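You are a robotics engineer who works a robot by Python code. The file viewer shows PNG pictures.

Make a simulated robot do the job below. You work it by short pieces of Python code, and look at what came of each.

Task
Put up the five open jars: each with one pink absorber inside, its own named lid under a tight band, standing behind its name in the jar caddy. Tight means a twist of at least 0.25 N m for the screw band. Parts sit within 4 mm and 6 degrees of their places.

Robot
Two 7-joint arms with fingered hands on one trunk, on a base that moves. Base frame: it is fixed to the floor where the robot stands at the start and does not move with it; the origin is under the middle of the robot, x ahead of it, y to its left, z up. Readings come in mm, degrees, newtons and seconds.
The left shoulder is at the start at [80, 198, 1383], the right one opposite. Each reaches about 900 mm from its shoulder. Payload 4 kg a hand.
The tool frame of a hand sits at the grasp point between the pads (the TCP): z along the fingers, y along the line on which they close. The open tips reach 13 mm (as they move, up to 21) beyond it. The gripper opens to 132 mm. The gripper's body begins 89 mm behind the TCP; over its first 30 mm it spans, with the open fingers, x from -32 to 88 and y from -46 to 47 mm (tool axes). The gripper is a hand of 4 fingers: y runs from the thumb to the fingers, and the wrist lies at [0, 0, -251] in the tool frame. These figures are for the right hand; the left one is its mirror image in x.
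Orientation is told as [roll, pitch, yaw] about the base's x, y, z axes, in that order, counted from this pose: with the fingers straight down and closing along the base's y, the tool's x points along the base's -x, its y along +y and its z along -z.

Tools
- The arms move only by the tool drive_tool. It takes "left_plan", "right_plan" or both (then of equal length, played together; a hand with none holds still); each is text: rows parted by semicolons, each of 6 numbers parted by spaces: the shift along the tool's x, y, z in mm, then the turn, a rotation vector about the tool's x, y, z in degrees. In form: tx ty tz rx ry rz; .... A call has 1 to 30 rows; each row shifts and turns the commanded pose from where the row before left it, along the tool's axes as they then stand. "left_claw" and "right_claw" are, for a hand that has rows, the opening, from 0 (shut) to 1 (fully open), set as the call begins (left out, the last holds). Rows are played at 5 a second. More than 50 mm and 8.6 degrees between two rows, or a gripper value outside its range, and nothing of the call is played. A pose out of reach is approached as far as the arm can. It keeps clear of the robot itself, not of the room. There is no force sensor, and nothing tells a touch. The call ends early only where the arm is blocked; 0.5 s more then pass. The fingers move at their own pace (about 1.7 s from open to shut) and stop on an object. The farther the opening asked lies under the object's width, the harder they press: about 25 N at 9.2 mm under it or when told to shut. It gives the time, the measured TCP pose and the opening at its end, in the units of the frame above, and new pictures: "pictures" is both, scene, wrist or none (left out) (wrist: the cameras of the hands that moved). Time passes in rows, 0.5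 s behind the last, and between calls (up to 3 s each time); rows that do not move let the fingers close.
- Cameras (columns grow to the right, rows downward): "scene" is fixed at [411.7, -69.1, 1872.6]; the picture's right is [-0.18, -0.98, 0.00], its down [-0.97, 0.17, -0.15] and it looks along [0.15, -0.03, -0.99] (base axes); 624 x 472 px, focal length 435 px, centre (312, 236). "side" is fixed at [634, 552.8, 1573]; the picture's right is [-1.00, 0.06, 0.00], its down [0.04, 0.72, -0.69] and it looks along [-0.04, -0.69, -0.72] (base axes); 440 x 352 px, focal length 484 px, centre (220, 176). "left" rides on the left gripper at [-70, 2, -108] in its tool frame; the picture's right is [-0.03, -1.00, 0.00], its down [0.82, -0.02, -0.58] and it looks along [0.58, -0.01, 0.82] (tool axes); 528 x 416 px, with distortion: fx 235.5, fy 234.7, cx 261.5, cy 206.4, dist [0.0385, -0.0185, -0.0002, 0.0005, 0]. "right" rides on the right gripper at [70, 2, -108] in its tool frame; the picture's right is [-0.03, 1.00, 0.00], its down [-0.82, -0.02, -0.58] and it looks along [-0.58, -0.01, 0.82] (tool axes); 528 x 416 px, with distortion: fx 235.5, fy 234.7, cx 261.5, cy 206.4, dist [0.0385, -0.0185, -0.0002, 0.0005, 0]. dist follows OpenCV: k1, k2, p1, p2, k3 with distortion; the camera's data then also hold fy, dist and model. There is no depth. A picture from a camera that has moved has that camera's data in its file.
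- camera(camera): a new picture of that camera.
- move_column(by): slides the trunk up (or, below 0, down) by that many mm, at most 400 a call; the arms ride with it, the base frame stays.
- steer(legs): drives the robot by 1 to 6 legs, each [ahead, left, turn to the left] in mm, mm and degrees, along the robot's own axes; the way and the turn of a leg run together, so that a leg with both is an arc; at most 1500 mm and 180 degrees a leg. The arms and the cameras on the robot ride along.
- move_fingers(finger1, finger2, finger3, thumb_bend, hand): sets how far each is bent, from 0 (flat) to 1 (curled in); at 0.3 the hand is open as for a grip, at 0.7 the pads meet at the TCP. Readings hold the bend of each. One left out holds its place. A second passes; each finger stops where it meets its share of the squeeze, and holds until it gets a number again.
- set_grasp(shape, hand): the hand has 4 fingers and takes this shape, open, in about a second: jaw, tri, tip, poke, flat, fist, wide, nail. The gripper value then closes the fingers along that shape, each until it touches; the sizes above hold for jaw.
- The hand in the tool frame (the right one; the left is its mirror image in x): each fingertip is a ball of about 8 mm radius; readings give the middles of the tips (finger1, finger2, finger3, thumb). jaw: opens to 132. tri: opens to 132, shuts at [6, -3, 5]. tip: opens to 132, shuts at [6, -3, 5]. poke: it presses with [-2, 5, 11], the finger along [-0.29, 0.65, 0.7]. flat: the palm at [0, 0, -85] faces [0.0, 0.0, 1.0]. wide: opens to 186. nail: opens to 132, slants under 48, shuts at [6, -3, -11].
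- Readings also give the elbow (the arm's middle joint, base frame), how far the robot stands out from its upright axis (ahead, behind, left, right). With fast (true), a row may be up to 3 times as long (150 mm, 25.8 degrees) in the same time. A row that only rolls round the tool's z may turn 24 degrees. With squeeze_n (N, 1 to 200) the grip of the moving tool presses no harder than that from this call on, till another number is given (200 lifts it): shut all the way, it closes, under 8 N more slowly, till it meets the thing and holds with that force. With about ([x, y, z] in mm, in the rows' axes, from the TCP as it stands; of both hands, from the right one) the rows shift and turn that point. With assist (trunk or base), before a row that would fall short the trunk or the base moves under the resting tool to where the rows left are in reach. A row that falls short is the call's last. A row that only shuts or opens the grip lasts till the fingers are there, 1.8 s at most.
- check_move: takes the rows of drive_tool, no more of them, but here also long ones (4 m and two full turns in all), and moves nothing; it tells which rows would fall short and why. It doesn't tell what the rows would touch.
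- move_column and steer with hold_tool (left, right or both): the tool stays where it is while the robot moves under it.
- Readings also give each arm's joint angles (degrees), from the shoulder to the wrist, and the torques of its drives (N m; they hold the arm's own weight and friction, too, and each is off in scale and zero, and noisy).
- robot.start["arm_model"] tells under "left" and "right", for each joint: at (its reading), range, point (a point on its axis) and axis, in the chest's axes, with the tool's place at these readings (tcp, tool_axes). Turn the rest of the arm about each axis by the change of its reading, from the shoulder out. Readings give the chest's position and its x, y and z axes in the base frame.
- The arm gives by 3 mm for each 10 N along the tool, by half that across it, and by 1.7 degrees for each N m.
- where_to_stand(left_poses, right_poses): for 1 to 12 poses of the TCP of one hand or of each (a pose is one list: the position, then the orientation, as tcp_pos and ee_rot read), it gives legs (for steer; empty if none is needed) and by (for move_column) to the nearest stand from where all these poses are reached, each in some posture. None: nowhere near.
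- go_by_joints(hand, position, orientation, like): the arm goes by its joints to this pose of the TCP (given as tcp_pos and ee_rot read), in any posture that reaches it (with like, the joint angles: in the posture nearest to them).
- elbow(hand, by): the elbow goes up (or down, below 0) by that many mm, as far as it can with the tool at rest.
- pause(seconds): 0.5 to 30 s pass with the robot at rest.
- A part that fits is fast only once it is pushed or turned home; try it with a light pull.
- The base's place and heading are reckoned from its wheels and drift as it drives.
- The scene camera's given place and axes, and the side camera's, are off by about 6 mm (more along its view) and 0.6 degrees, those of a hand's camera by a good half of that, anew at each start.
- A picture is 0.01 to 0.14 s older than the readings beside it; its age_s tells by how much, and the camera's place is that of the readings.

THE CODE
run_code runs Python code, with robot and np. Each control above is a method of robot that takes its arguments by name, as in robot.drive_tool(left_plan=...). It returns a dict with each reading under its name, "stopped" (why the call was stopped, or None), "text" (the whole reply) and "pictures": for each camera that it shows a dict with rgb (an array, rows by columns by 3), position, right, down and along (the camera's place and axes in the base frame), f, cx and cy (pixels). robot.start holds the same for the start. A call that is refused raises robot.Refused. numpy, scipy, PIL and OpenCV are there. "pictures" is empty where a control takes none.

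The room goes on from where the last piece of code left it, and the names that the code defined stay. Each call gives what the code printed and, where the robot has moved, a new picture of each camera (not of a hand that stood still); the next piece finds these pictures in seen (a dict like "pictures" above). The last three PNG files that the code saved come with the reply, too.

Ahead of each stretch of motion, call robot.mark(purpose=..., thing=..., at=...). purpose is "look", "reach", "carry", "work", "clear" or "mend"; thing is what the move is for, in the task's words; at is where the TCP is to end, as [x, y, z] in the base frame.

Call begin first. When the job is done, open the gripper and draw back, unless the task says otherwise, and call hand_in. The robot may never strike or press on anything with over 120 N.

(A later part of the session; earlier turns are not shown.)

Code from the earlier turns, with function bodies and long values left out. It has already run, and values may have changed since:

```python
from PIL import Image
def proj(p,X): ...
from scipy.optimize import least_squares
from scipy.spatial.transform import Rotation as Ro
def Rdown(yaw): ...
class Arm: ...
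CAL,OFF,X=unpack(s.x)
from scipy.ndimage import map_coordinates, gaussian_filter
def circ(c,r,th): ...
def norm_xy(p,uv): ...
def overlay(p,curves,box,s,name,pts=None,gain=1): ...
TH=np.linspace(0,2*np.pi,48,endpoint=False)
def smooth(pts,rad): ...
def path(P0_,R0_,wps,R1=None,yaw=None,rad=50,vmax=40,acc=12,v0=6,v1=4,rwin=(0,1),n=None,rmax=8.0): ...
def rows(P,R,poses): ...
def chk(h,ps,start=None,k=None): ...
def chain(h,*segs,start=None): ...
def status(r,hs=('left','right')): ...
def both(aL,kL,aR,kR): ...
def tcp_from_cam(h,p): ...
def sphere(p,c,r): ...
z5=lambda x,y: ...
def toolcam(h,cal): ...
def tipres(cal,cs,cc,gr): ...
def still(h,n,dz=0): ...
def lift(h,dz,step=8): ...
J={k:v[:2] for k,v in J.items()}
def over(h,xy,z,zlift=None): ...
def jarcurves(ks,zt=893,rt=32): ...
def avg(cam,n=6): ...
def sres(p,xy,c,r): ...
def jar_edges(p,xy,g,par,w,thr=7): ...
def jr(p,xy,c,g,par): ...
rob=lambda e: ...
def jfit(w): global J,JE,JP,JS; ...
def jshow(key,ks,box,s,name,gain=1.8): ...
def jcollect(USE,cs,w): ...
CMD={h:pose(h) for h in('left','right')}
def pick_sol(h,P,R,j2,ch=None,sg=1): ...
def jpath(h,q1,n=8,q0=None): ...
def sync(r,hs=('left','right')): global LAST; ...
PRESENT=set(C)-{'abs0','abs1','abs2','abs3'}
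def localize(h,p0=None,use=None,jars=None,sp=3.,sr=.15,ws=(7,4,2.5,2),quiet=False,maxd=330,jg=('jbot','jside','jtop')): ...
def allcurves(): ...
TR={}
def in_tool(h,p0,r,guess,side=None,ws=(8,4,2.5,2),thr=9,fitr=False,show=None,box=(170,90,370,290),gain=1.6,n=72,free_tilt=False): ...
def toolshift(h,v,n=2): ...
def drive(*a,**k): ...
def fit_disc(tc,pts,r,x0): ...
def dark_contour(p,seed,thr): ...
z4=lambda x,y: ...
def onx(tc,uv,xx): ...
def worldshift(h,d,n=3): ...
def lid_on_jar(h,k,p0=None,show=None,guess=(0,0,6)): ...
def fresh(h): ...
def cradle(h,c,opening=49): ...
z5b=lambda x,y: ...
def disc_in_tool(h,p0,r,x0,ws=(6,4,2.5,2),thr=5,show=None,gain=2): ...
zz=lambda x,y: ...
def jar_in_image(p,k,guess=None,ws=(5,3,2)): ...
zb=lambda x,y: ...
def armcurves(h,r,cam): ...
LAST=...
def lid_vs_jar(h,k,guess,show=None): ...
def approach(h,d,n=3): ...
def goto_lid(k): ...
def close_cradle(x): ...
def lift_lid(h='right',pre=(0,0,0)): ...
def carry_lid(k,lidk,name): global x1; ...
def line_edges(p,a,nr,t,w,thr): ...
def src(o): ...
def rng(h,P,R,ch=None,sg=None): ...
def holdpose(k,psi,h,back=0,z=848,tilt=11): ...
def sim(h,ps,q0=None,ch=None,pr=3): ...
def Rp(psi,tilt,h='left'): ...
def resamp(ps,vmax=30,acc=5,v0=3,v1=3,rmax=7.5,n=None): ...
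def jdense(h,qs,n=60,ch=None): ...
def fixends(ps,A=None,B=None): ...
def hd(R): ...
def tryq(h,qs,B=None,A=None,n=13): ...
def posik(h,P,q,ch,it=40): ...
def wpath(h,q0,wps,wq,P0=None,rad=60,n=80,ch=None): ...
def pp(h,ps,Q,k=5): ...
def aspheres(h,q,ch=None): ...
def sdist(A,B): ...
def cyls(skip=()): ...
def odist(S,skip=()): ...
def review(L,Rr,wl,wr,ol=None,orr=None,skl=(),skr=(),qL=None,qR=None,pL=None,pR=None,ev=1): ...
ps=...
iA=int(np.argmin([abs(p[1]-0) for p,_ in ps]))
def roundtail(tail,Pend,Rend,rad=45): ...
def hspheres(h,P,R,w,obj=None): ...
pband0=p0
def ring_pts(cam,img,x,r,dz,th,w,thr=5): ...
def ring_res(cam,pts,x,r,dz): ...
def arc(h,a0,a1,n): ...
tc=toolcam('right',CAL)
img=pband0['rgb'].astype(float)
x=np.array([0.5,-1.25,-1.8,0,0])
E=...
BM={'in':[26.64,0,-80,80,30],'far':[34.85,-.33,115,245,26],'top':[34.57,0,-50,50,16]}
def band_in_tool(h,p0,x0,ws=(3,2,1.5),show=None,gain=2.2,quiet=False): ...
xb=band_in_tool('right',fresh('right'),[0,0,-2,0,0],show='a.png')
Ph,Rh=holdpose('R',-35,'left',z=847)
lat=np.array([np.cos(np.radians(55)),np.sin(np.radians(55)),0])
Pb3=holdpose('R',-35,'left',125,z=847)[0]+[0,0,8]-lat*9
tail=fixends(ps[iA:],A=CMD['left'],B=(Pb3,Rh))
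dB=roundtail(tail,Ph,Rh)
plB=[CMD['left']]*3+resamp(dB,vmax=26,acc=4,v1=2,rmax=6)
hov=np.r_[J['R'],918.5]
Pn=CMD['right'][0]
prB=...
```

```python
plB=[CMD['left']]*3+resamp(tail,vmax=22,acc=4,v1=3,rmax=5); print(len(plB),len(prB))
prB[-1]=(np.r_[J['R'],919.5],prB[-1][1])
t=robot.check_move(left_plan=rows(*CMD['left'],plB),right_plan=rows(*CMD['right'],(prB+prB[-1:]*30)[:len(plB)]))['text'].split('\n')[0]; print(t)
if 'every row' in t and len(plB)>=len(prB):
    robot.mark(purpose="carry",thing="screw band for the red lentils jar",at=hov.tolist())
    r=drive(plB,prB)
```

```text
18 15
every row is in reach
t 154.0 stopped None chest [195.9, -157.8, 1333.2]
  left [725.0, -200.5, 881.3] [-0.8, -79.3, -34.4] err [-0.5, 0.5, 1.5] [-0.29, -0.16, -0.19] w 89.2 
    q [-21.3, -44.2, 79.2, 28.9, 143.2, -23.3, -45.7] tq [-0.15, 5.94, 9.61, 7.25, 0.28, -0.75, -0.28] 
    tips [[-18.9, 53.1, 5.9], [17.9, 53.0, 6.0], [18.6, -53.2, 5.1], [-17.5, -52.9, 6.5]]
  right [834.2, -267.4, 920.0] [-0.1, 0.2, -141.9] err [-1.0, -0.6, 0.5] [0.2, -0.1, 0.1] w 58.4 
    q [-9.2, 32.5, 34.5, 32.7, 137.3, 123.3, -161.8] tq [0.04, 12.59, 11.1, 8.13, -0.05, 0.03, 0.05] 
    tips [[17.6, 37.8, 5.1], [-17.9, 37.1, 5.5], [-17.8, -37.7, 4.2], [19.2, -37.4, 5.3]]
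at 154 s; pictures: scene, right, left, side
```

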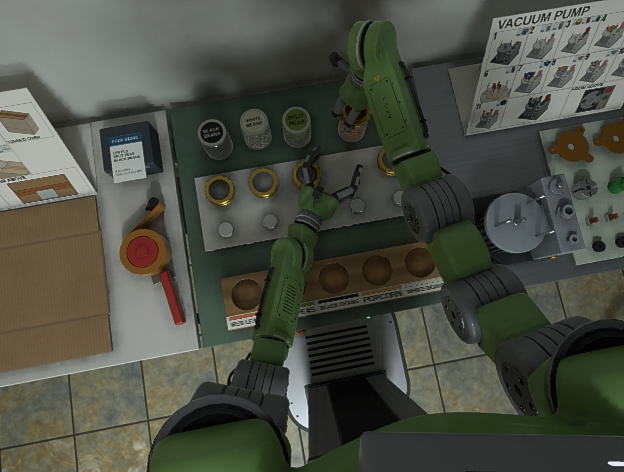

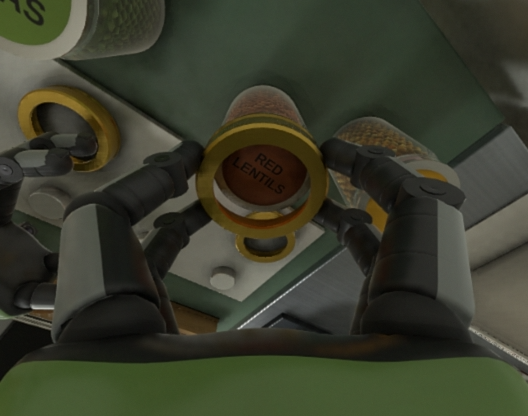

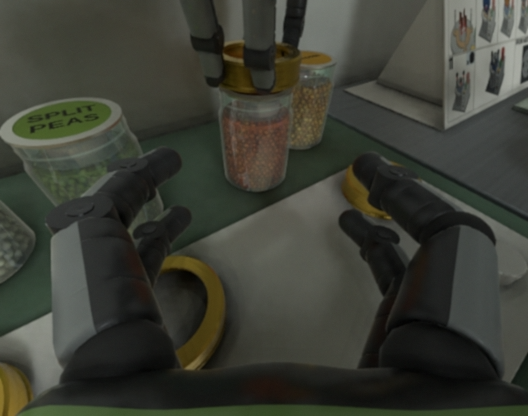

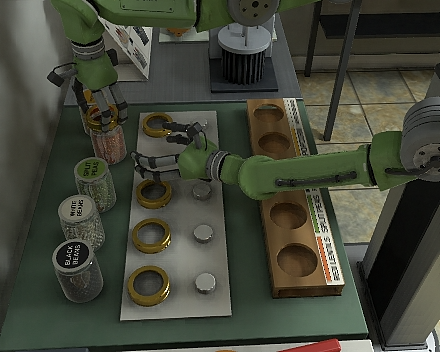

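```python
def band_vs_jar(h,k,x0,show=None,jars=None):
    p0=fresh(h); T,p,e=localize(h,p0,quiet=False,jg=('jbot','jside'),jars=jars); TR[h]=T
    cj=jar_in_image(p,k); R=tcp_from_cam(h,p0)[1]
    x=band_in_tool(h,p0,x0)
    w=T+R@x[:3]; print(' tcp',T.round(1),'band-jar',(w[:2]-cj).round(1),'band top z',w[2].round(1))
    if show:
        overlay(p,[circ(np.r_[cj,803.1],35.2,TH),circ(np.r_[cj,897.7],26.7,TH),circ(np.r_[cj,897.7],32.5,TH),circ(w,26.64,TH)],(165,70,365,260),5,show,e,2.5)
    return x,w[:2]-cj,w[2]
xb,db,zb_=band_vs_jar('right','R',xb,show='a.png')
pl_=fresh('left'); TL,pL_,e=localize('left',pl_,jg=('jbot','jside'))
overlay(pL_,[circ(np.r_[J['R'],803.1],35.2,TH),circ(np.r_[J['R'],897.7],32.5,TH)],(180,20,350,200),6,'b.png',e,2.2)
```

```text
right true tcp [ 834.7 -265.8  920.4] rot [-4.0000e-02  2.5000e-01 -1.4206e+02] true-read [0.08 0.61 0.37 0.   0.03 0.01] true-cmd [-0.5  1.   0.9] sd [0.23 0.27 0.49]
    [('band2', '', 27, 10), ('band4', '', 16, 3), ('R', 'jbot', 22, 22), ('R', 'jside', 23, 23), ('G', 'jbot', 12, 12), ('G', 'jside', 12, 12), ('Y', 'jbot', 14, 13), ('Y', 'jside', 21, 21)]
 jar R [ 835.1 -266.9] was [ 835.2 -266.8] [('jbot', 22, np.float64(0.08)), ('jside', 23, np.float64(0.07))]
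right band [ 0.13 -0.07 -1.84 -0.31 -0.27] res 0.095 [29, 26, 16]
 tcp [ 834.7 -265.8  920.4] band-jar [-0.3  1.3] band top z 922.3
left true tcp [ 725.1 -199.4  882.1] rot [-1.000e-02 -7.923e+01 -3.526e+01] true-read [ 0.38  2.04  1.15  0.07 -0.04  0.08] true-cmd [-0.4  1.6  2.3] sd [0.39 0.28 0.45]
    [('band2', '', 8, 8), ('band4', '', 11, 2), ('R', 'jbot', 20, 20), ('R', 'jside', 18, 18), ('G', 'jbot', 3, 2), ('G', 'jside', 9, 9), ('W', 'jbot', 11, 11), ('W', 'jside', 5, 1)]
at 154 s; pictures: a.png, b.png
```

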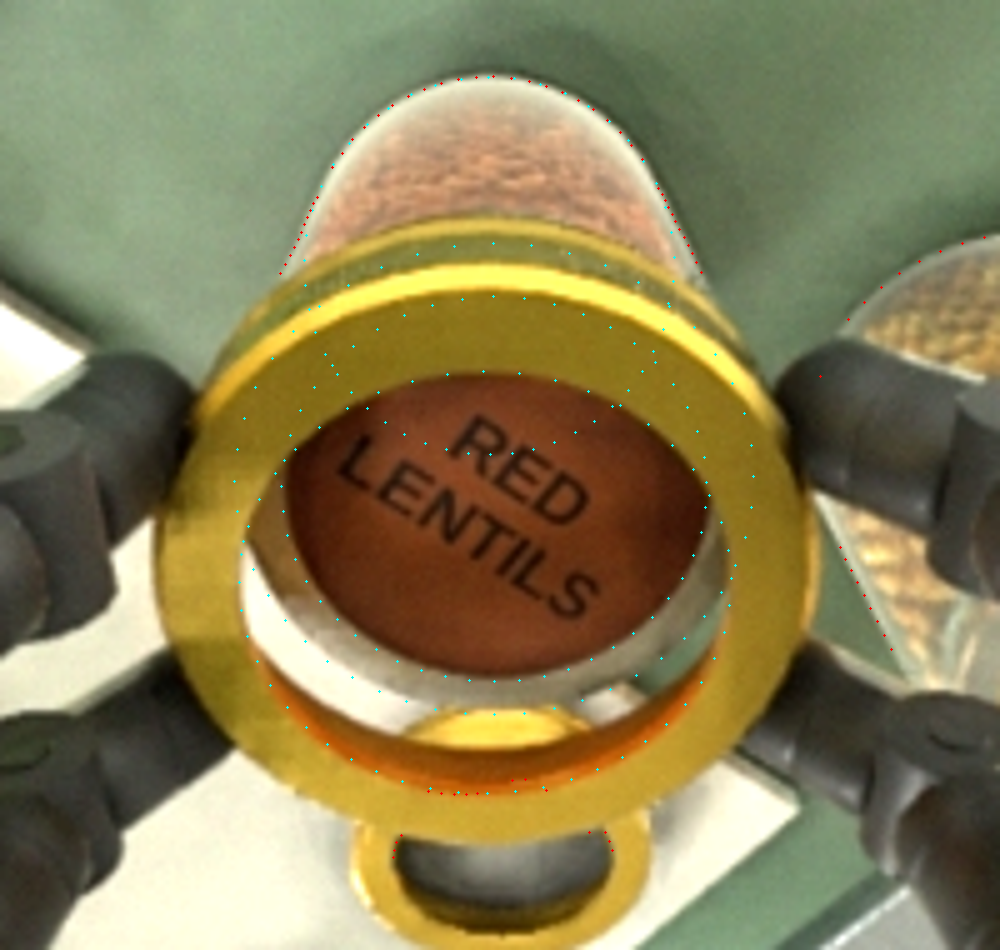

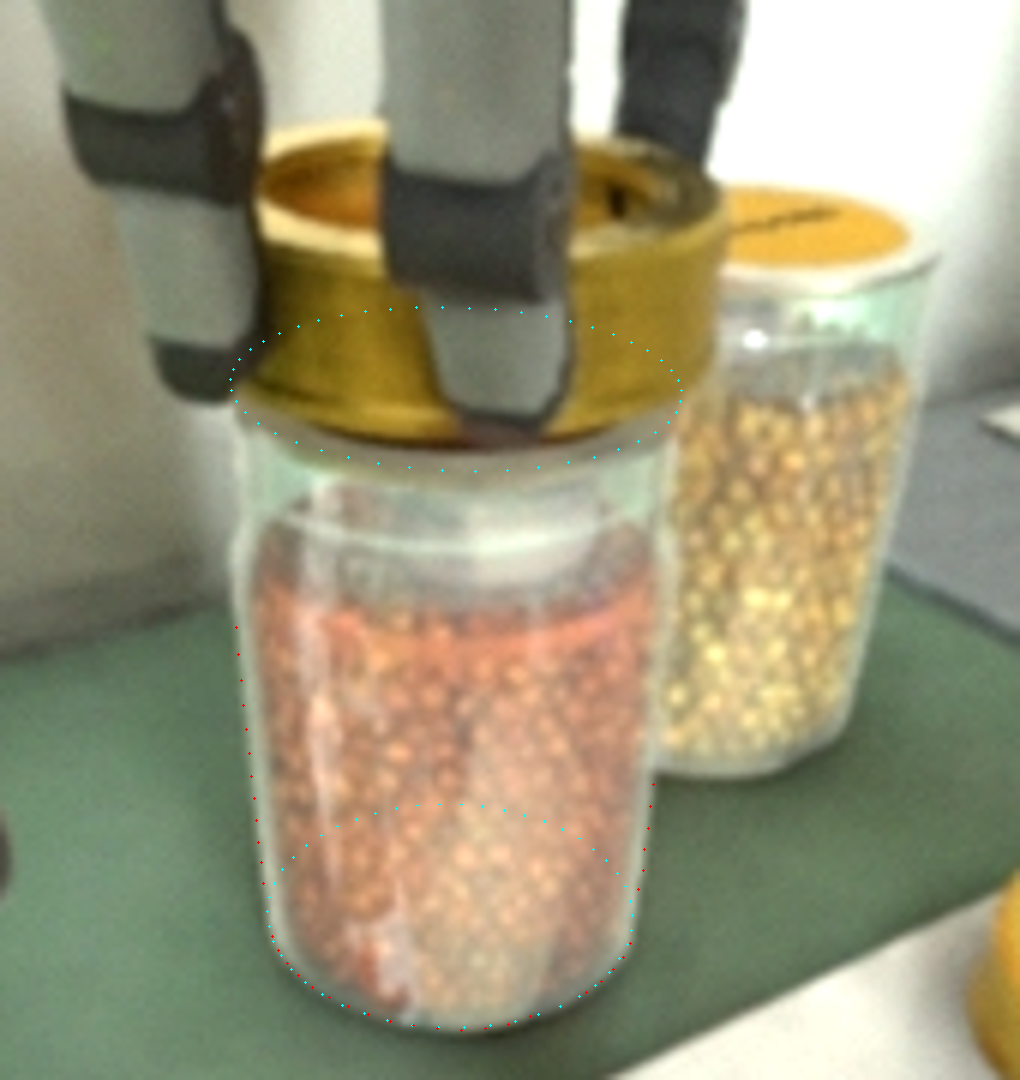

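```python
Pt=Ph-np.array([-.4,1.6,1.5]); Pc=CMD['left'][0]
pl=path(*CMD['left'],[Pt-Rh[:,2]*55+[0,0,1],Pt],R1=Rh,vmax=24,acc=5,v0=4,v1=2,rad=35)
pr=[(CMD['right'][0]+np.array([.3,-1.2,-2.5])*min(1,(i+1)/4),CMD['right'][1]) for i in range(len(pl))]
review(pl,pr,88,60,orr='band',skl=('R',),skr=('R',),ev=2)
t=robot.check_move(left_plan=rows(*CMD['left'],pl),right_plan=rows(*CMD['right'],pr))['text'].split('\n')[0]; print(t)
if 'every row' in t:
    robot.mark(purpose="reach",thing="red lentils jar (to hold it)",at=Ph.tolist())
    r=drive(pl,pr)
```

```text
0 L [730, -204, 878] [-22, -42, 77, 28, 144, -22, -47] ('band2', 27) | R [835, -267, 919] [-9, 33, 33, 32, 138, 123, -161] ('Y', 21) | LR 66
2 L [750, -214, 871] [-22, -35, 73, 26, 145, -22, -48] ('band2', 23) | R [835, -268, 918] [-9, 33, 33, 32, 138, 122, -161] ('Y', 20) | LR 51
4 L [783, -233, 860] [-23, -22, 64, 22, 148, -22, -50] ('G', 15) | R [835, -268, 917] [-9, 33, 33, 32, 138, 122, -161] ('Y', 19) | LR 32
6 L [812, -252, 851] [-24, -10, 53, 19, 151, -22, -54] ('G', 11) | R [835, -268, 917] [-9, 33, 33, 32, 138, 122, -161] ('Y', 19) | LR 33
8 L [828, -263, 847] [-25, -3, 47, 18, 154, -23, -56] ('band2', 10) | R [835, -268, 917] [-9, 33, 33, 32, 138, 122, -161] ('Y', 19) | LR 20
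9 L [832, -266, 846] [-25, -2, 46, 18, 155, -23, -57] ('band2', 9) | R [835, -268, 917] [-9, 33, 33, 32, 138, 122, -161] ('Y', 19) | LR 16
every row is in reach
t 156.5 stopped None chest [196.1, -159.5, 1322.6]
  left [832.4, -265.0, 846.3] [-0.7, -79.2, -34.5] err [0.8, 0.6, -0.2] [-0.22, -0.09, -0.19] w 89.2 
    q [-24.3, -4.2, 48.0, 20.8, 148.7, -20.8, -51.6] tq [0.14, 11.04, 10.52, 6.77, 0.15, -0.85, -0.17] 
    tips [[-18.9, 53.1, 5.9], [17.9, 53.0, 6.0], [18.6, -53.2, 5.1], [-17.5, -52.9, 6.5]]
  right [836.3, -268.4, 916.4] [-0.1, 0.2, -141.9] err [0.8, -0.4, -0.6] [0.2, -0.1, 0.1] w 58.5 
    q [-9.1, 32.6, 36.2, 31.1, 137.1, 123.6, -162.1] tq [0.05, 12.98, 10.7, 7.96, 0.01, -0.02, 0.04] 
    tips [[17.6, 37.8, 5.1], [-17.9, 37.1, 5.5], [-17.8, -37.7, 4.2], [19.2, -37.4, 5.3]]
at 156 s; pictures: scene, right, left, side
```

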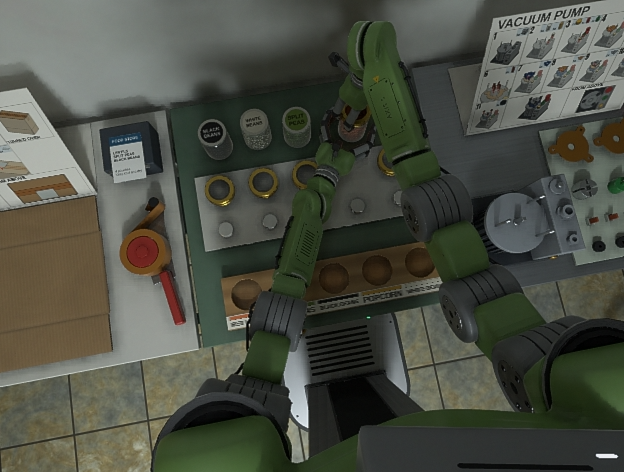

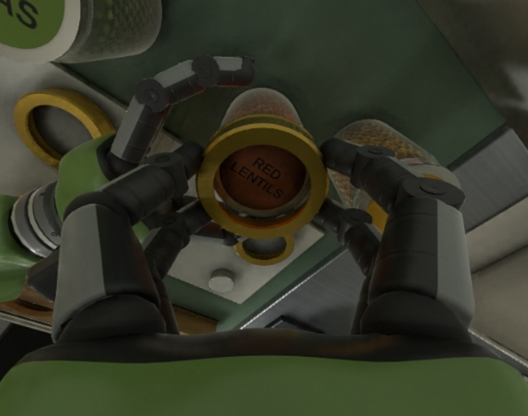

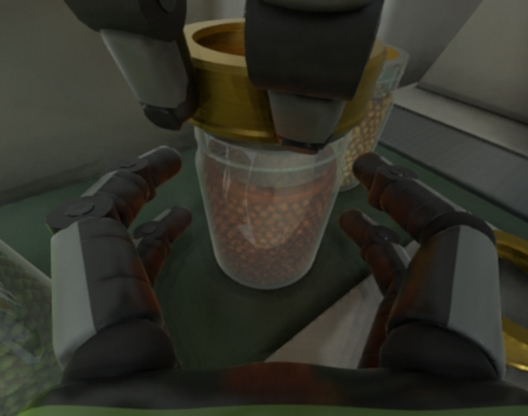

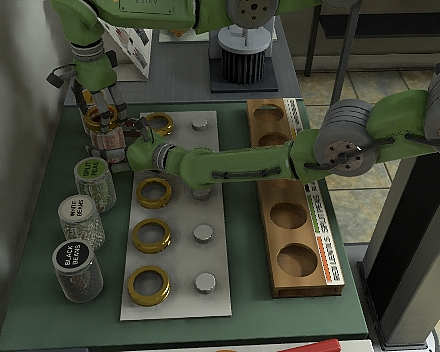

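```python
xb,db,zb_=band_vs_jar('right','R',xb,show='a.png')
def jar_in_holder(h,k,show=None):
    p0=fresh(h); T,p,e=localize(h,p0,jg=('jbot','jside'),use=(),jars=(k,),quiet=True,sp=2.); R=tcp_from_cam(h,p0)[1]
    z=R[:,2].copy(); z[2]=0; z/=np.linalg.norm(z); d=np.r_[J[k]-T[:2],0]
    print(h,'tcp',T.round(1),'jar ahead',(d@z).round(1),'side(tool y)',(d@R[:,1]).round(1),'true-cmd',(T-CMD[h][0]).round(1))
    if show: overlay(p,[circ(np.r_[J[k],803.1],35.2,TH),circ(np.r_[J[k],897.7],32.5,TH),circ(np.r_[J[k],875],35.2,TH)],(130,0,410,300),3,show,e,2.2)
    return d@z,d@R[:,1],T[2]
print(jar_in_holder('left','R','b.png'))
```

```text
right true tcp [ 836.5 -265.9  917. ] rot [  -0.      0.17 -142.06] true-read [0.72 0.75 0.18 0.02 0.02 0.03] true-cmd [ 1.1  2.1 -0. ] sd [0.23 0.3  0.48]
    [('band2', '', 18, 8), ('band4', '', 13, 2), ('R', 'jbot', 21, 21), ('R', 'jside', 14, 14), ('G', 'jbot', 12, 12), ('G', 'jside', 12, 12), ('Y', 'jbot', 14, 14), ('Y', 'jside', 19, 19)]
 jar R [ 835. -267.] was [ 835.2 -266.8] [('jbot', 21, np.float64(0.05)), ('jside', 14, np.float64(0.12))]
right band [ 0.11 -0.01 -2.06 -0.02 -0.04] res 0.132 [29, 25, 16]
 tcp [ 836.5 -265.9  917. ] band-jar [1.6 1.2] band top z 919.0
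left tcp [ 832.  -263.7  846.5] jar ahead 4.4 side(tool y) -0.7 true-cmd [0.5 1.9 0. ]
(np.float64(4.36595560232004), np.float64(-0.7124076661120344), np.float64(846.462626122691))
at 156 s; pictures: a.png, b.png
```

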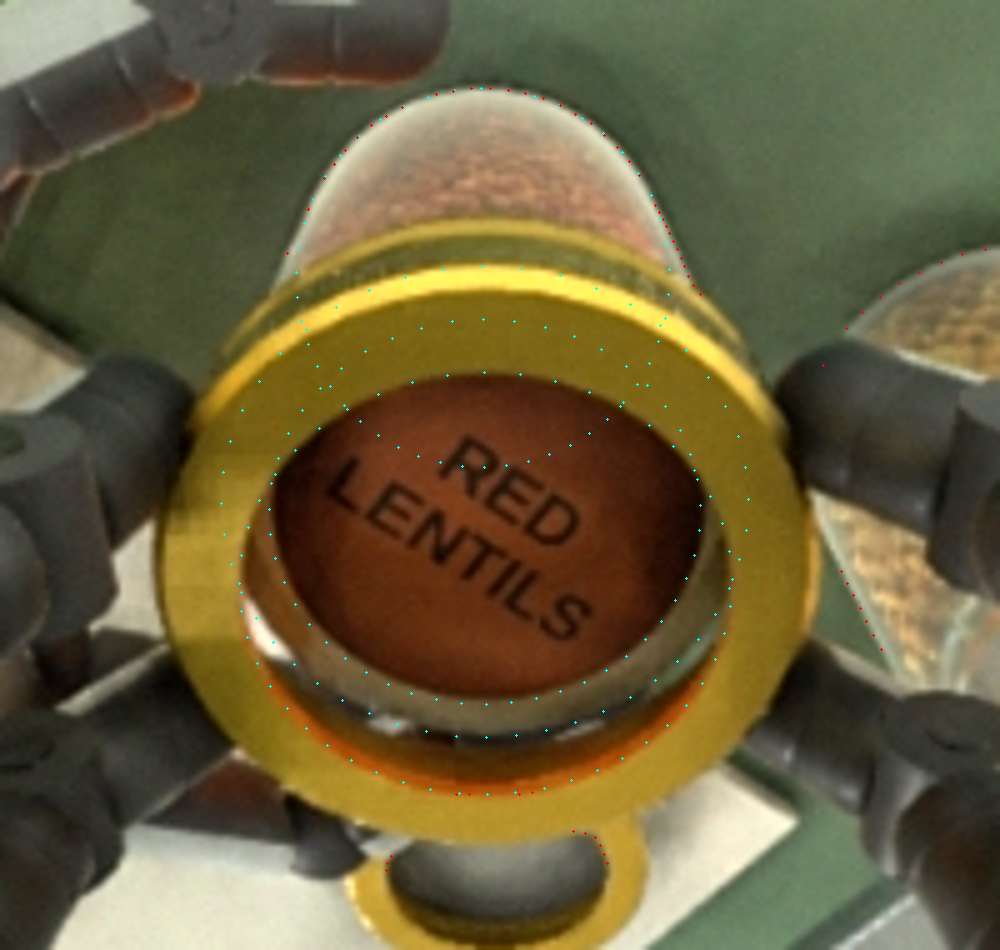

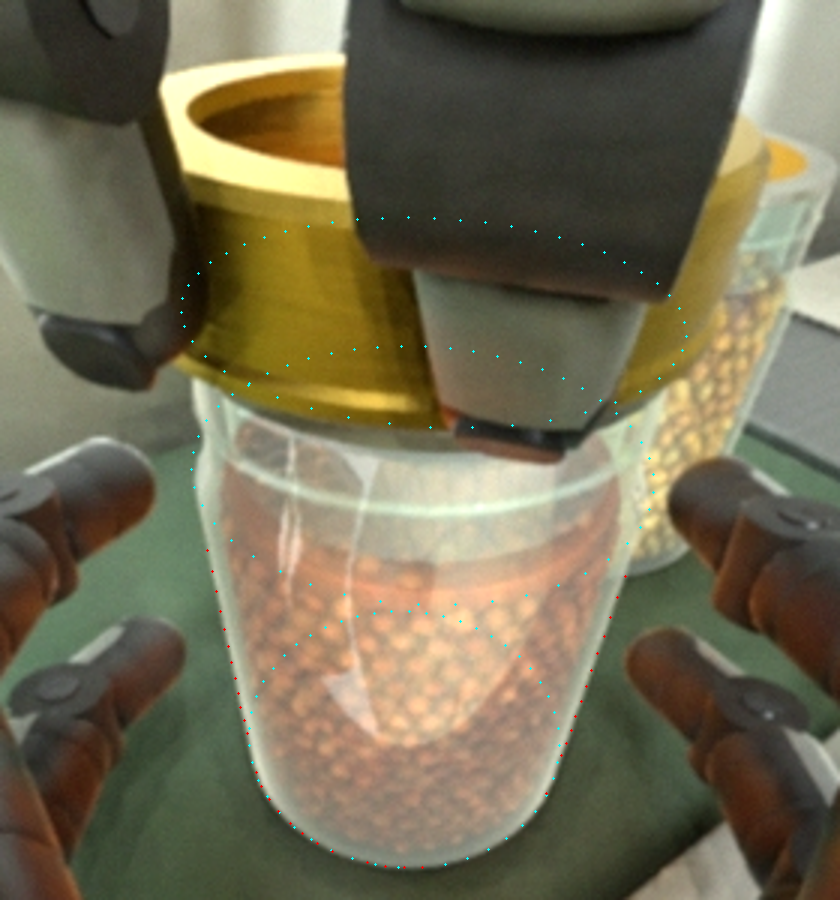

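```python
robot.mark(purpose="work",thing="red lentils jar and its screw band",at=[*J['R'].tolist(),897.0])
pl=toolshift('left',[0,-.6,0],2); pl+=pl[-1:]*2
pr=worldshift('right',[-1.4,-1.3,-1.5],3); pr+=pr[-1:]
r=drive(pl,pr,lc=55,squeeze_n=22)
```

```text
t 157.8 stopped None chest [196.5, -159.5, 1322.6]
  left [831.7, -266.3, 846.3] [-1.0, -79.2, -34.2] err [0.5, -0.2, -0.2] [-0.27, -0.06, -0.18] w 62.6 
    q [-24.4, -4.2, 48.0, 20.8, 148.7, -20.6, -51.6] tq [-0.97, 10.86, 9.99, 6.76, 0.07, -1.0, -0.2] 
    tips [[-18.4, 38.3, 4.7], [17.3, 38.2, 4.8], [17.7, -40.5, 5.2], [-18.9, -41.4, 5.2]]
  right [835.5, -268.8, 915.0] [-0.1, 0.2, -141.9] err [1.4, 0.5, -0.5] [0.2, -0.1, 0.1] w 57.6 
    q [-9.0, 32.1, 36.5, 31.3, 137.0, 123.7, -162.3] tq [-0.21, 12.26, 11.07, 8.38, -0.05, 0.02, 0.02] 
    tips [[17.6, 37.8, 5.1], [-17.9, 37.1, 5.5], [-17.4, -36.7, 5.1], [18.9, -36.9, 4.9]]
at 158 s; pictures: scene, left, side
```

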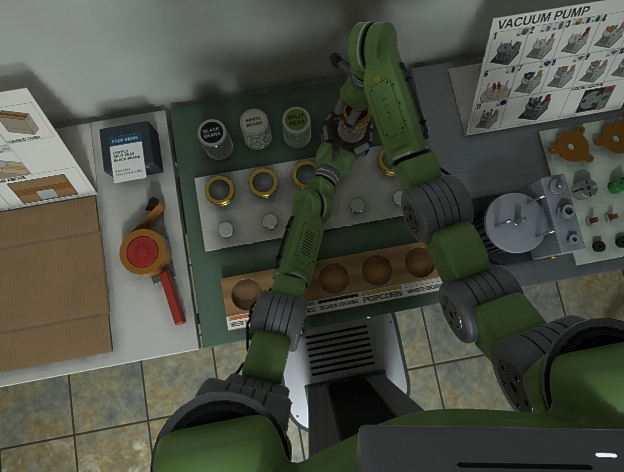

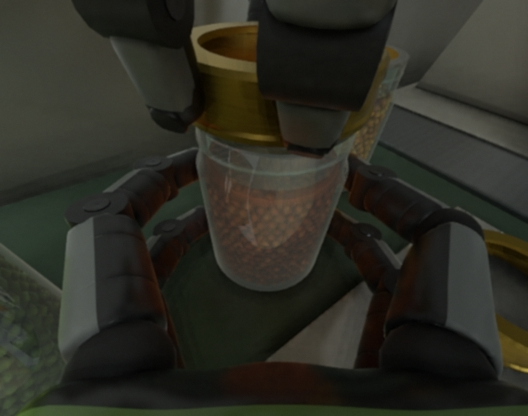

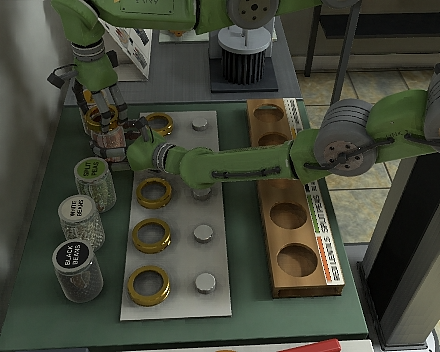

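```python
xb,db,zb_=band_vs_jar('right','R',xb,show='a.png')
def lid_under_band(h,p0,zlid,x0=(0,0),show=None):
    tc=toolcam(h,CAL); tc['rgb']=p0['rgb']; img=p0['rgb'].astype(float); x=np.r_[x0,zlid,0,0]; th=arc(h,105,255,30)
    for w in(3,2,1.5):
        E=ring_pts(tc,img,x,26.7,0,th,w,4)
        s=least_squares(lambda y:np.r_[ring_res(tc,E,np.r_[y,0,0],26.7,0),(y[2]-zlid)*.4],x[:3],loss='soft_l1',f_scale=.15); x[:3]=s.x
    R=tcp_from_cam(h,p0)[1]; print(' lid in tool',x[:3].round(2),'res',np.abs(s.fun).mean().round(2),len(E),'lid-tcp (base)',(R@x[:3])[:2].round(2)); return x[:3]
lid_under_band('right',fresh('right'),TR['right'][2]-897.7)
```

```text
right true tcp [ 835.7 -267.6  915.9] rot [ 1.0000e-02  1.1000e-01 -1.4201e+02] true-read [ 1.03  0.17  0.42 -0.01  0.03 -0.08] true-cmd [1.6 1.8 0.4] sd [0.25 0.36 0.49]
    [('band2', '', 19, 9), ('band4', '', 17, 2), ('R', 'jbot', 13, 2), ('R', 'jside', 14, 4), ('G', 'jbot', 11, 11), ('G', 'jside', 12, 12), ('Y', 'jbot', 13, 13), ('Y', 'jside', 18, 18)]
 jar R [ 833.8 -267.3] was [ 835.2 -266.8] [('jbot', 12, np.float64(0.23)), ('jside', 12, np.float64(0.09))]
right band [ 0.15  0.36 -2.21  0.35 -0.05] res 0.125 [30, 25, 16]
 tcp [ 835.7 -267.6  915.9] band-jar [ 2.3 -0.5] band top z 918.1
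 lid in tool [-1.01 -1.09 17.84] res 0.05 30 lid-tcp (base) [-1.43  0.26]
at 158 s; pictures: a.png
```

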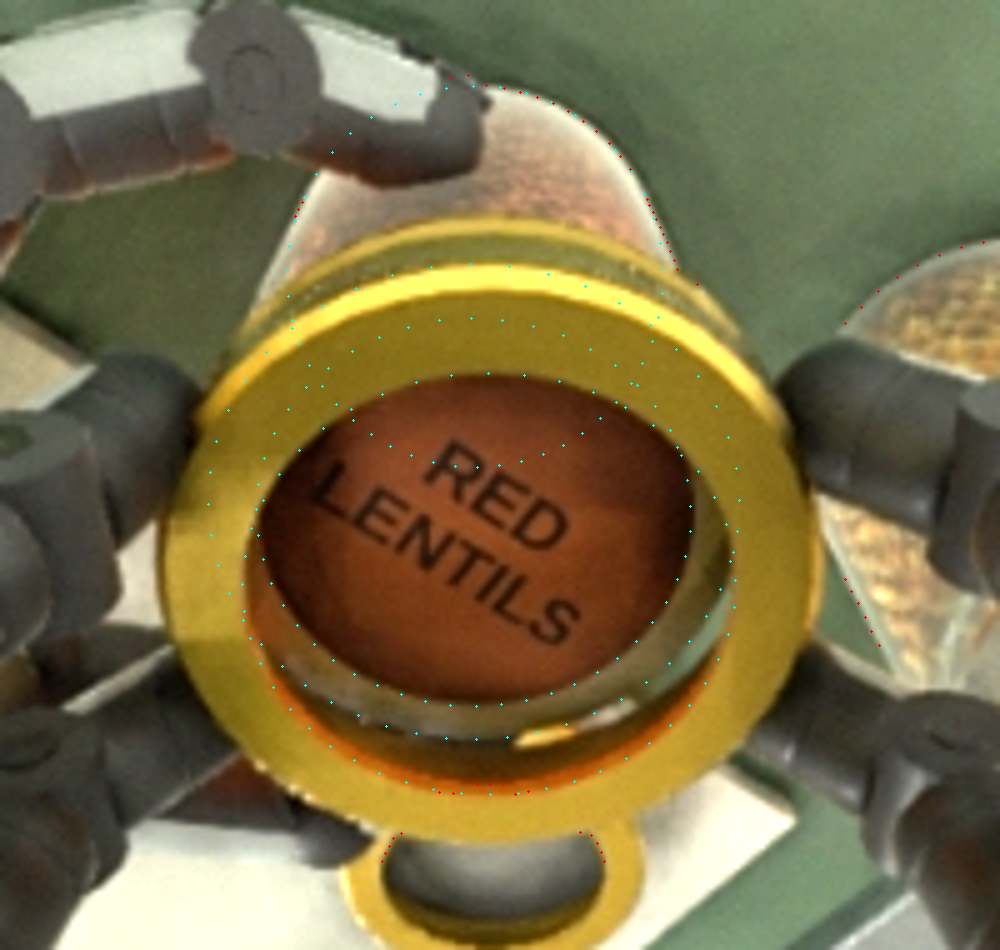

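```python
Pc,Rc=CMD['right']; d=np.array([-1.6,.3,0])
pr=[(Pc+d*a+[0,0,-z],Rc) for a,z in((.7,.3),(1,1),(1,2.5),(1,5),(1,8))]
r=drive(None,pr,squeeze_n=16,pictures='wrist')
```

```text
t 159.3 stopped None chest [195.2, -158.5, 1321.7]
  right [833.2, -268.2, 913.1] [0.2, 0.7, -142.1] err [0.7, 0.8, 5.6] [0.27, -0.67, -0.1] w 58.4 
    q [-9.0, 31.1, 36.5, 32.2, 137.5, 122.9, -161.6] tq [-0.47, 9.2, 7.9, 5.41, 0.22, -0.32, 0.04] 
    tips [[17.6, 37.8, 5.1], [-17.9, 37.1, 5.5], [-18.3, -37.8, 5.9], [18.7, -37.6, 4.5]]
at 159 s; pictures: scene, right, side
```

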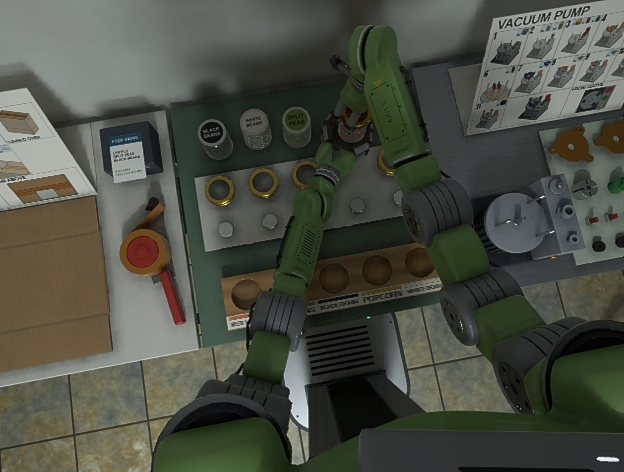

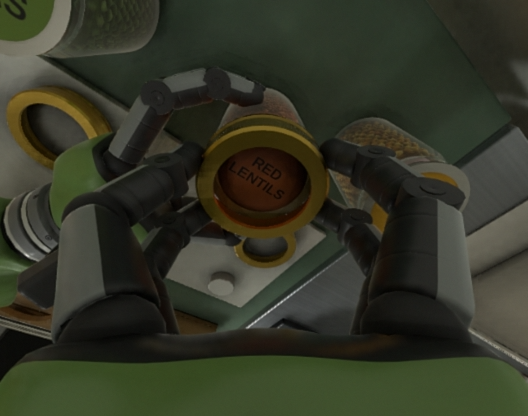

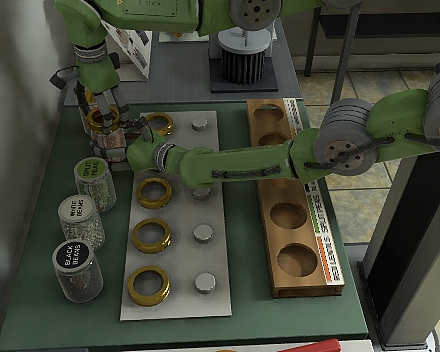

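```python
def band_state(h,k,x0,zguess,show='a.png',other=None):
    p0=fresh(h); x=band_in_tool(h,p0,x0,show=show); l=lid_under_band(h,p0,zguess); print(' band top over lid',(l[2]-x[2]).round(2),'band-lid (tool)',(x[:2]-l[:2]).round(2))
    if other: Image.fromarray(np.clip(fresh(other)['rgb']*2.2,0,255).astype(np.uint8)).crop((120,0,420,260)).resize((900,780),Image.BICUBIC).save('b.png')
    return x,l
xb,lb=band_state('right','R',xb,10,other='left')
```

```text
right band [-0.42 -0.03 -2.58 -0.42  2.1 ] res 0.139 [30, 24, 15]
 lid in tool [-1 -1 10] res 0.5 18 lid-tcp (base) [-1.27  0.19]
 band top over lid 12.58 band-lid (tool) [0.58 0.97]
at 159 s; pictures: a.png, b.png
```

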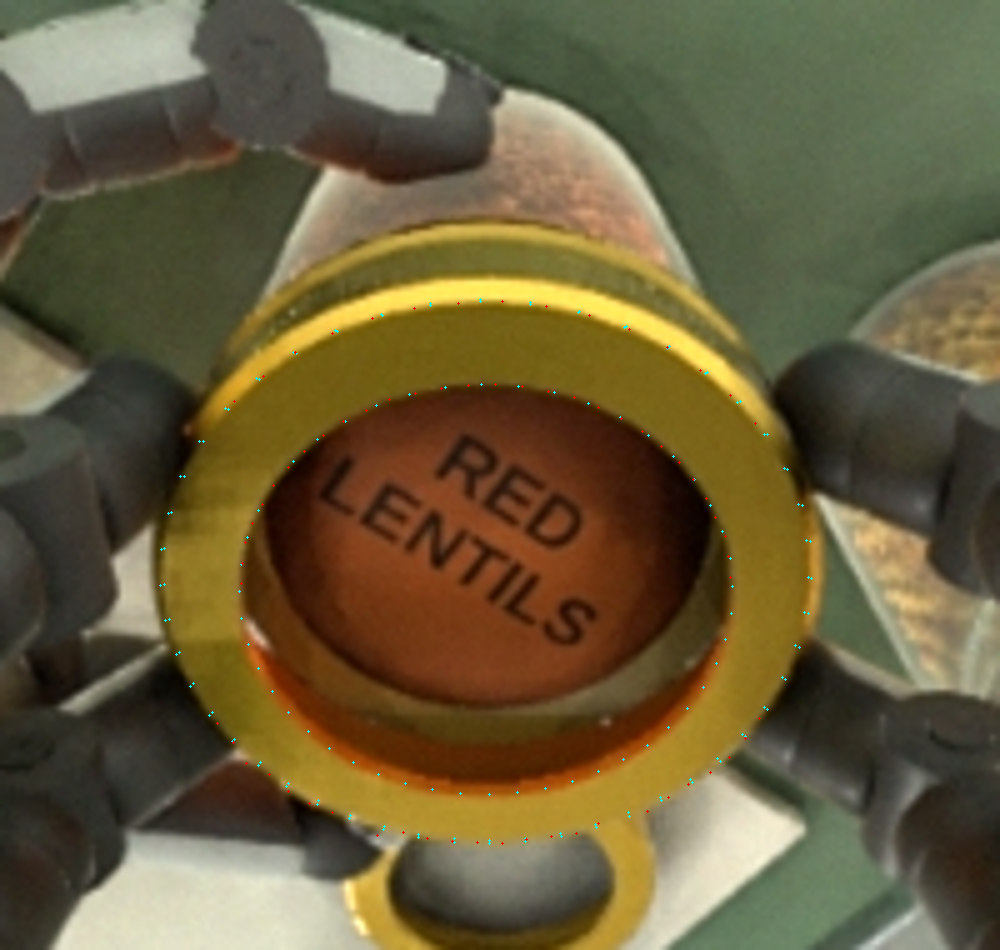

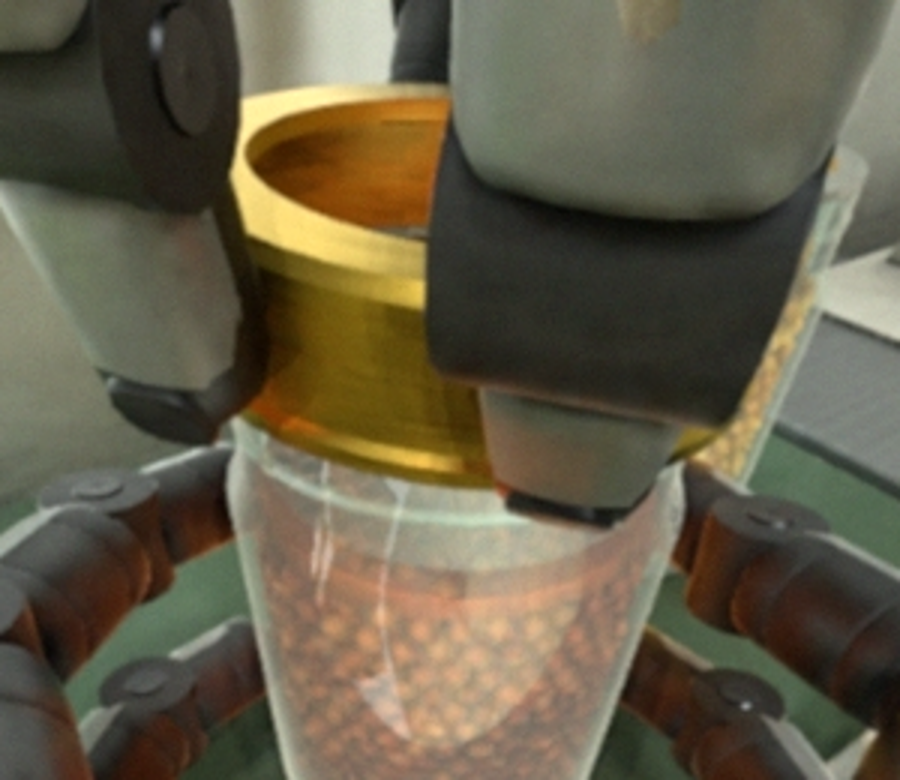

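```python
p0=fresh('right'); T,p,e=localize('right',p0,jg=('jbot','jside'),jars=('G','Y'),use=('band2',))
cj=jar_in_image(p,'R',guess=[833.8,-267.3])
for z in (15.5,16.5,17.5): lb=lid_under_band('right',p0,z,(0,0))
tc=toolcam('right',CAL); tc['rgb']=p0['rgb']
overlay(tc,[lb+np.c_[r_*np.cos(TH),r_*np.sin(TH),0*TH] for r_ in(26.7,32.5)],(200,130,330,240),8,'a.png',None,3)
pl_=fresh('left'); Image.fromarray(np.clip(pl_['rgb']*2.4,0,255).astype(np.uint8)).crop((170,100,370,200)).resize((1200,600),Image.BICUBIC).save('b.png')
```

```text
right true tcp [ 833.1 -267.3  912. ] rot [   0.34    0.66 -142.14] true-read [ 0.35  1.54  0.19  0.03  0.05 -0.01] true-cmd [0.7 1.8 4.5] sd [0.25 0.36 0.51]
    [('band2', '', 19, 7), ('G', 'jbot', 11, 11), ('G', 'jside', 12, 12), ('Y', 'jbot', 14, 13), ('Y', 'jside', 21, 21)]
 jar R [ 833.4 -267.4] was [ 835.2 -266.8] [('jbot', 10, np.float64(0.06)), ('jside', 12, np.float64(0.08))]
 lid in tool [ 0.46  0.33 14.87] res 0.08 30 lid-tcp (base) [0.77 0.05]
 lid in tool [ 0.39  0.33 14.96] res 0.1 30 lid-tcp (base) [0.71 0.01]
 lid in tool [ 0.38  0.33 14.97] res 0.11 30 lid-tcp (base) [ 0.71 -0.  ]
at 159 s; pictures: a.png, b.png
```

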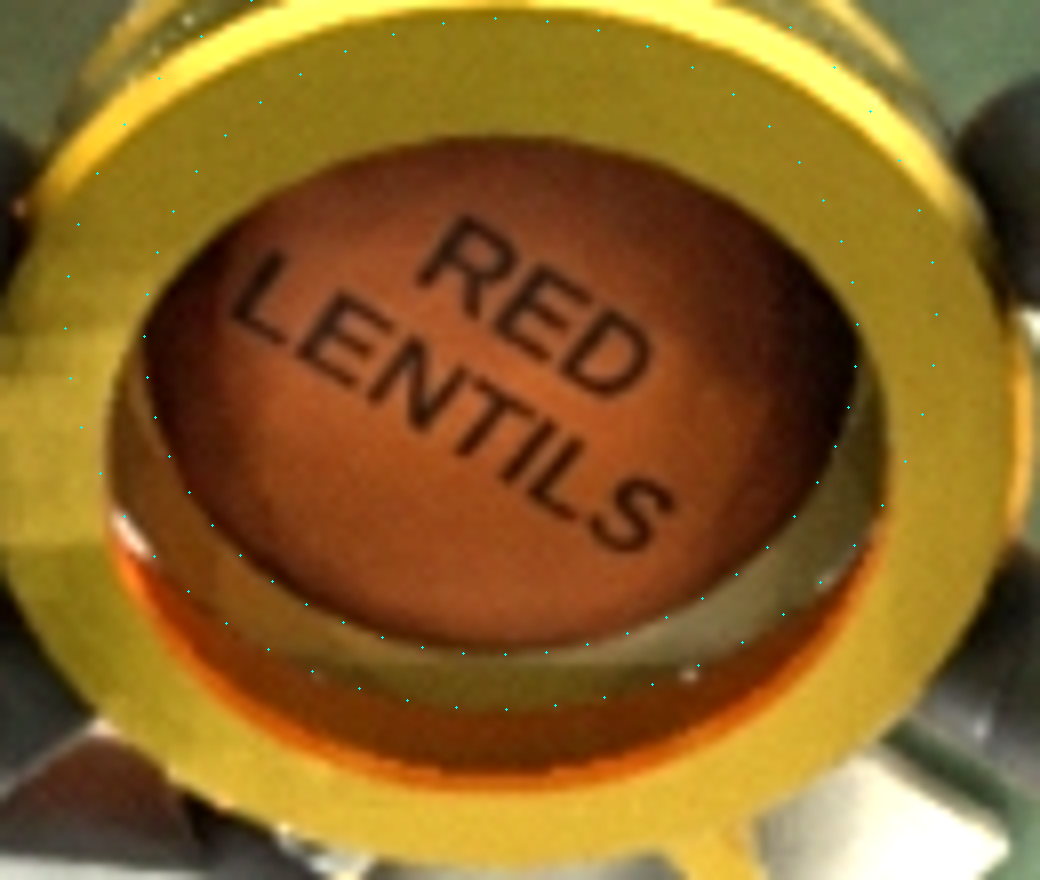

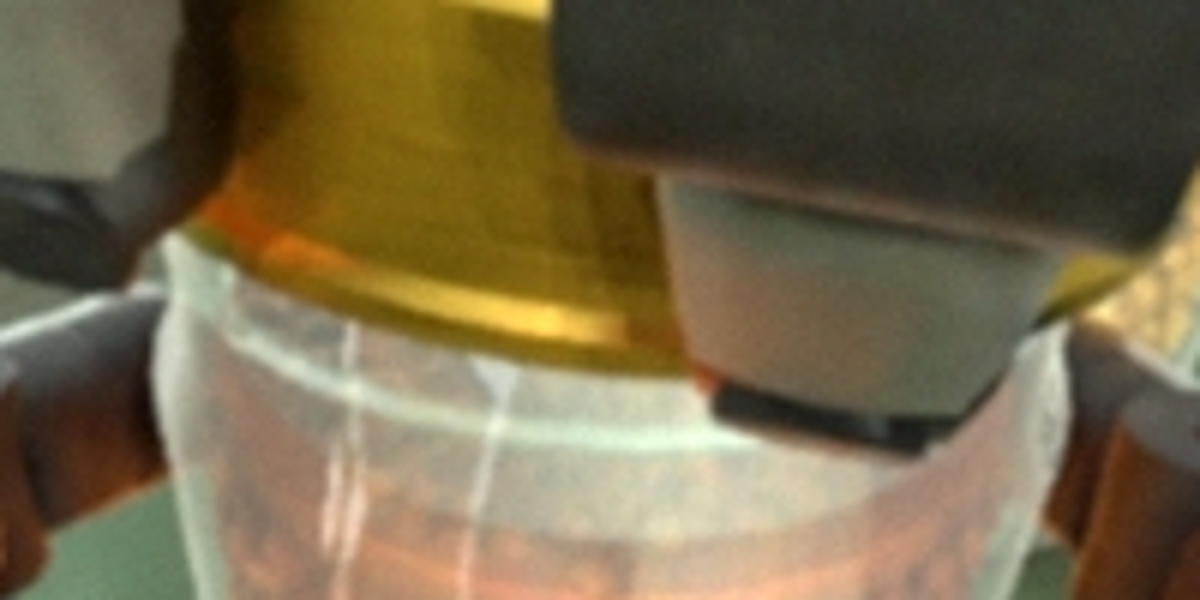

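```python
Pc,Rc=CMD['right']; Z=lambda a:Ro.from_euler('z',a,degrees=True).as_matrix()
pr=[(Pc+[x_,0,z],Z(a)@Rc) for x_,z,a in((.5,3,0),(1.1,3.8,2),(1.2,3,4),(1.2,1,6),(1.1,-1.5,6),(1.0,-4,6))]
r=drive(None,pr,pictures='wrist')
```

```text
t 161.0 stopped None chest [194.1, -158.7, 1322.2]
  right [835.2, -268.9, 911.2] [-0.1, 0.5, -136.2] err [1.7, 0.1, 7.7] [0.42, -0.29, -0.2] w 58.3 
    q [-8.9, 32.1, 36.2, 30.7, 138.1, 122.0, -167.0] tq [0.15, 7.95, 5.93, 2.86, -0.18, -0.71, -0.03] 
    tips [[17.6, 37.8, 5.1], [-17.9, 37.1, 5.5], [-18.3, -37.8, 5.9], [18.2, -36.6, 4.8]]
at 161 s; pictures: scene, right, side
```

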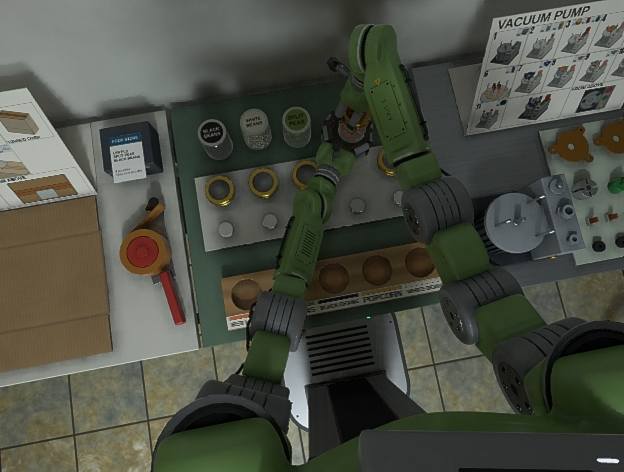

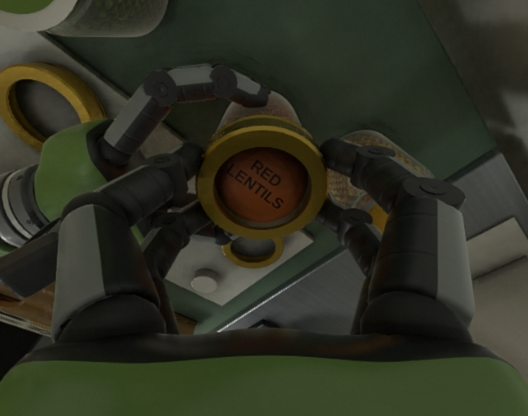

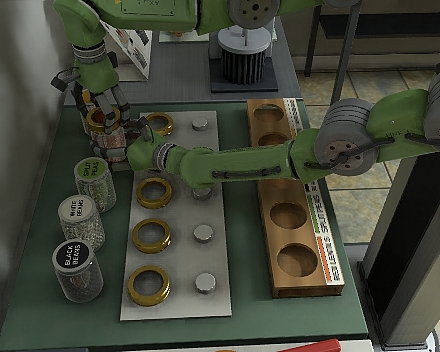

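```python
xb,lb=band_state('right','R',xb,13.5,other='left')
p0=fresh('right'); T,p,e=localize('right',p0,jg=('jbot','jside'),jars=('G','Y'),use=('band2',))
cj=jar_in_image(p,'R',guess=[833.8,-267.3]); print(LAST['left_joint torques'],LAST['left_tcp_pos'],LAST['left_fingertips'])
```

```text
right band [-0.32  0.12 -3.09  0.64  1.74] res 0.101 [30, 24, 15]
 lid in tool [5.19 0.78 8.47] res 0.57 14 lid-tcp (base) [4.36 3.06]
 band top over lid 11.56 band-lid (tool) [-5.51 -0.66]
right true tcp [ 834.9 -267.6  911.2] rot [ 2.0000e-02  5.0000e-01 -1.3633e+02] true-read [ 0.34 -0.49  1.28  0.01  0.05  0.08] true-cmd [1.4 1.4 7.7] sd [0.29 0.42 0.6 ]
    [('band2', '', 19, 7), ('G', 'jbot', 10, 10), ('G', 'jside', 12, 12), ('Y', 'jbot', 11, 10), ('Y', 'jside', 12, 12)]
 jar R [ 833.2 -267.6] was [ 835.2 -266.8] [('jbot', 11, np.float64(0.19)), ('jside', 11, np.float64(0.23))]
[-0.92, 12.33, 10.57, 7.07, -0.04, -1.48, -0.34] [831.2, -266.4, 846.1] [[-18.4, 38.3, 4.7], [17.3, 38.2, 4.8], [17.7, -40.5, 5.2], [-18.1, -40.7, 5.4]]
at 161 s; pictures: a.png, b.png
```

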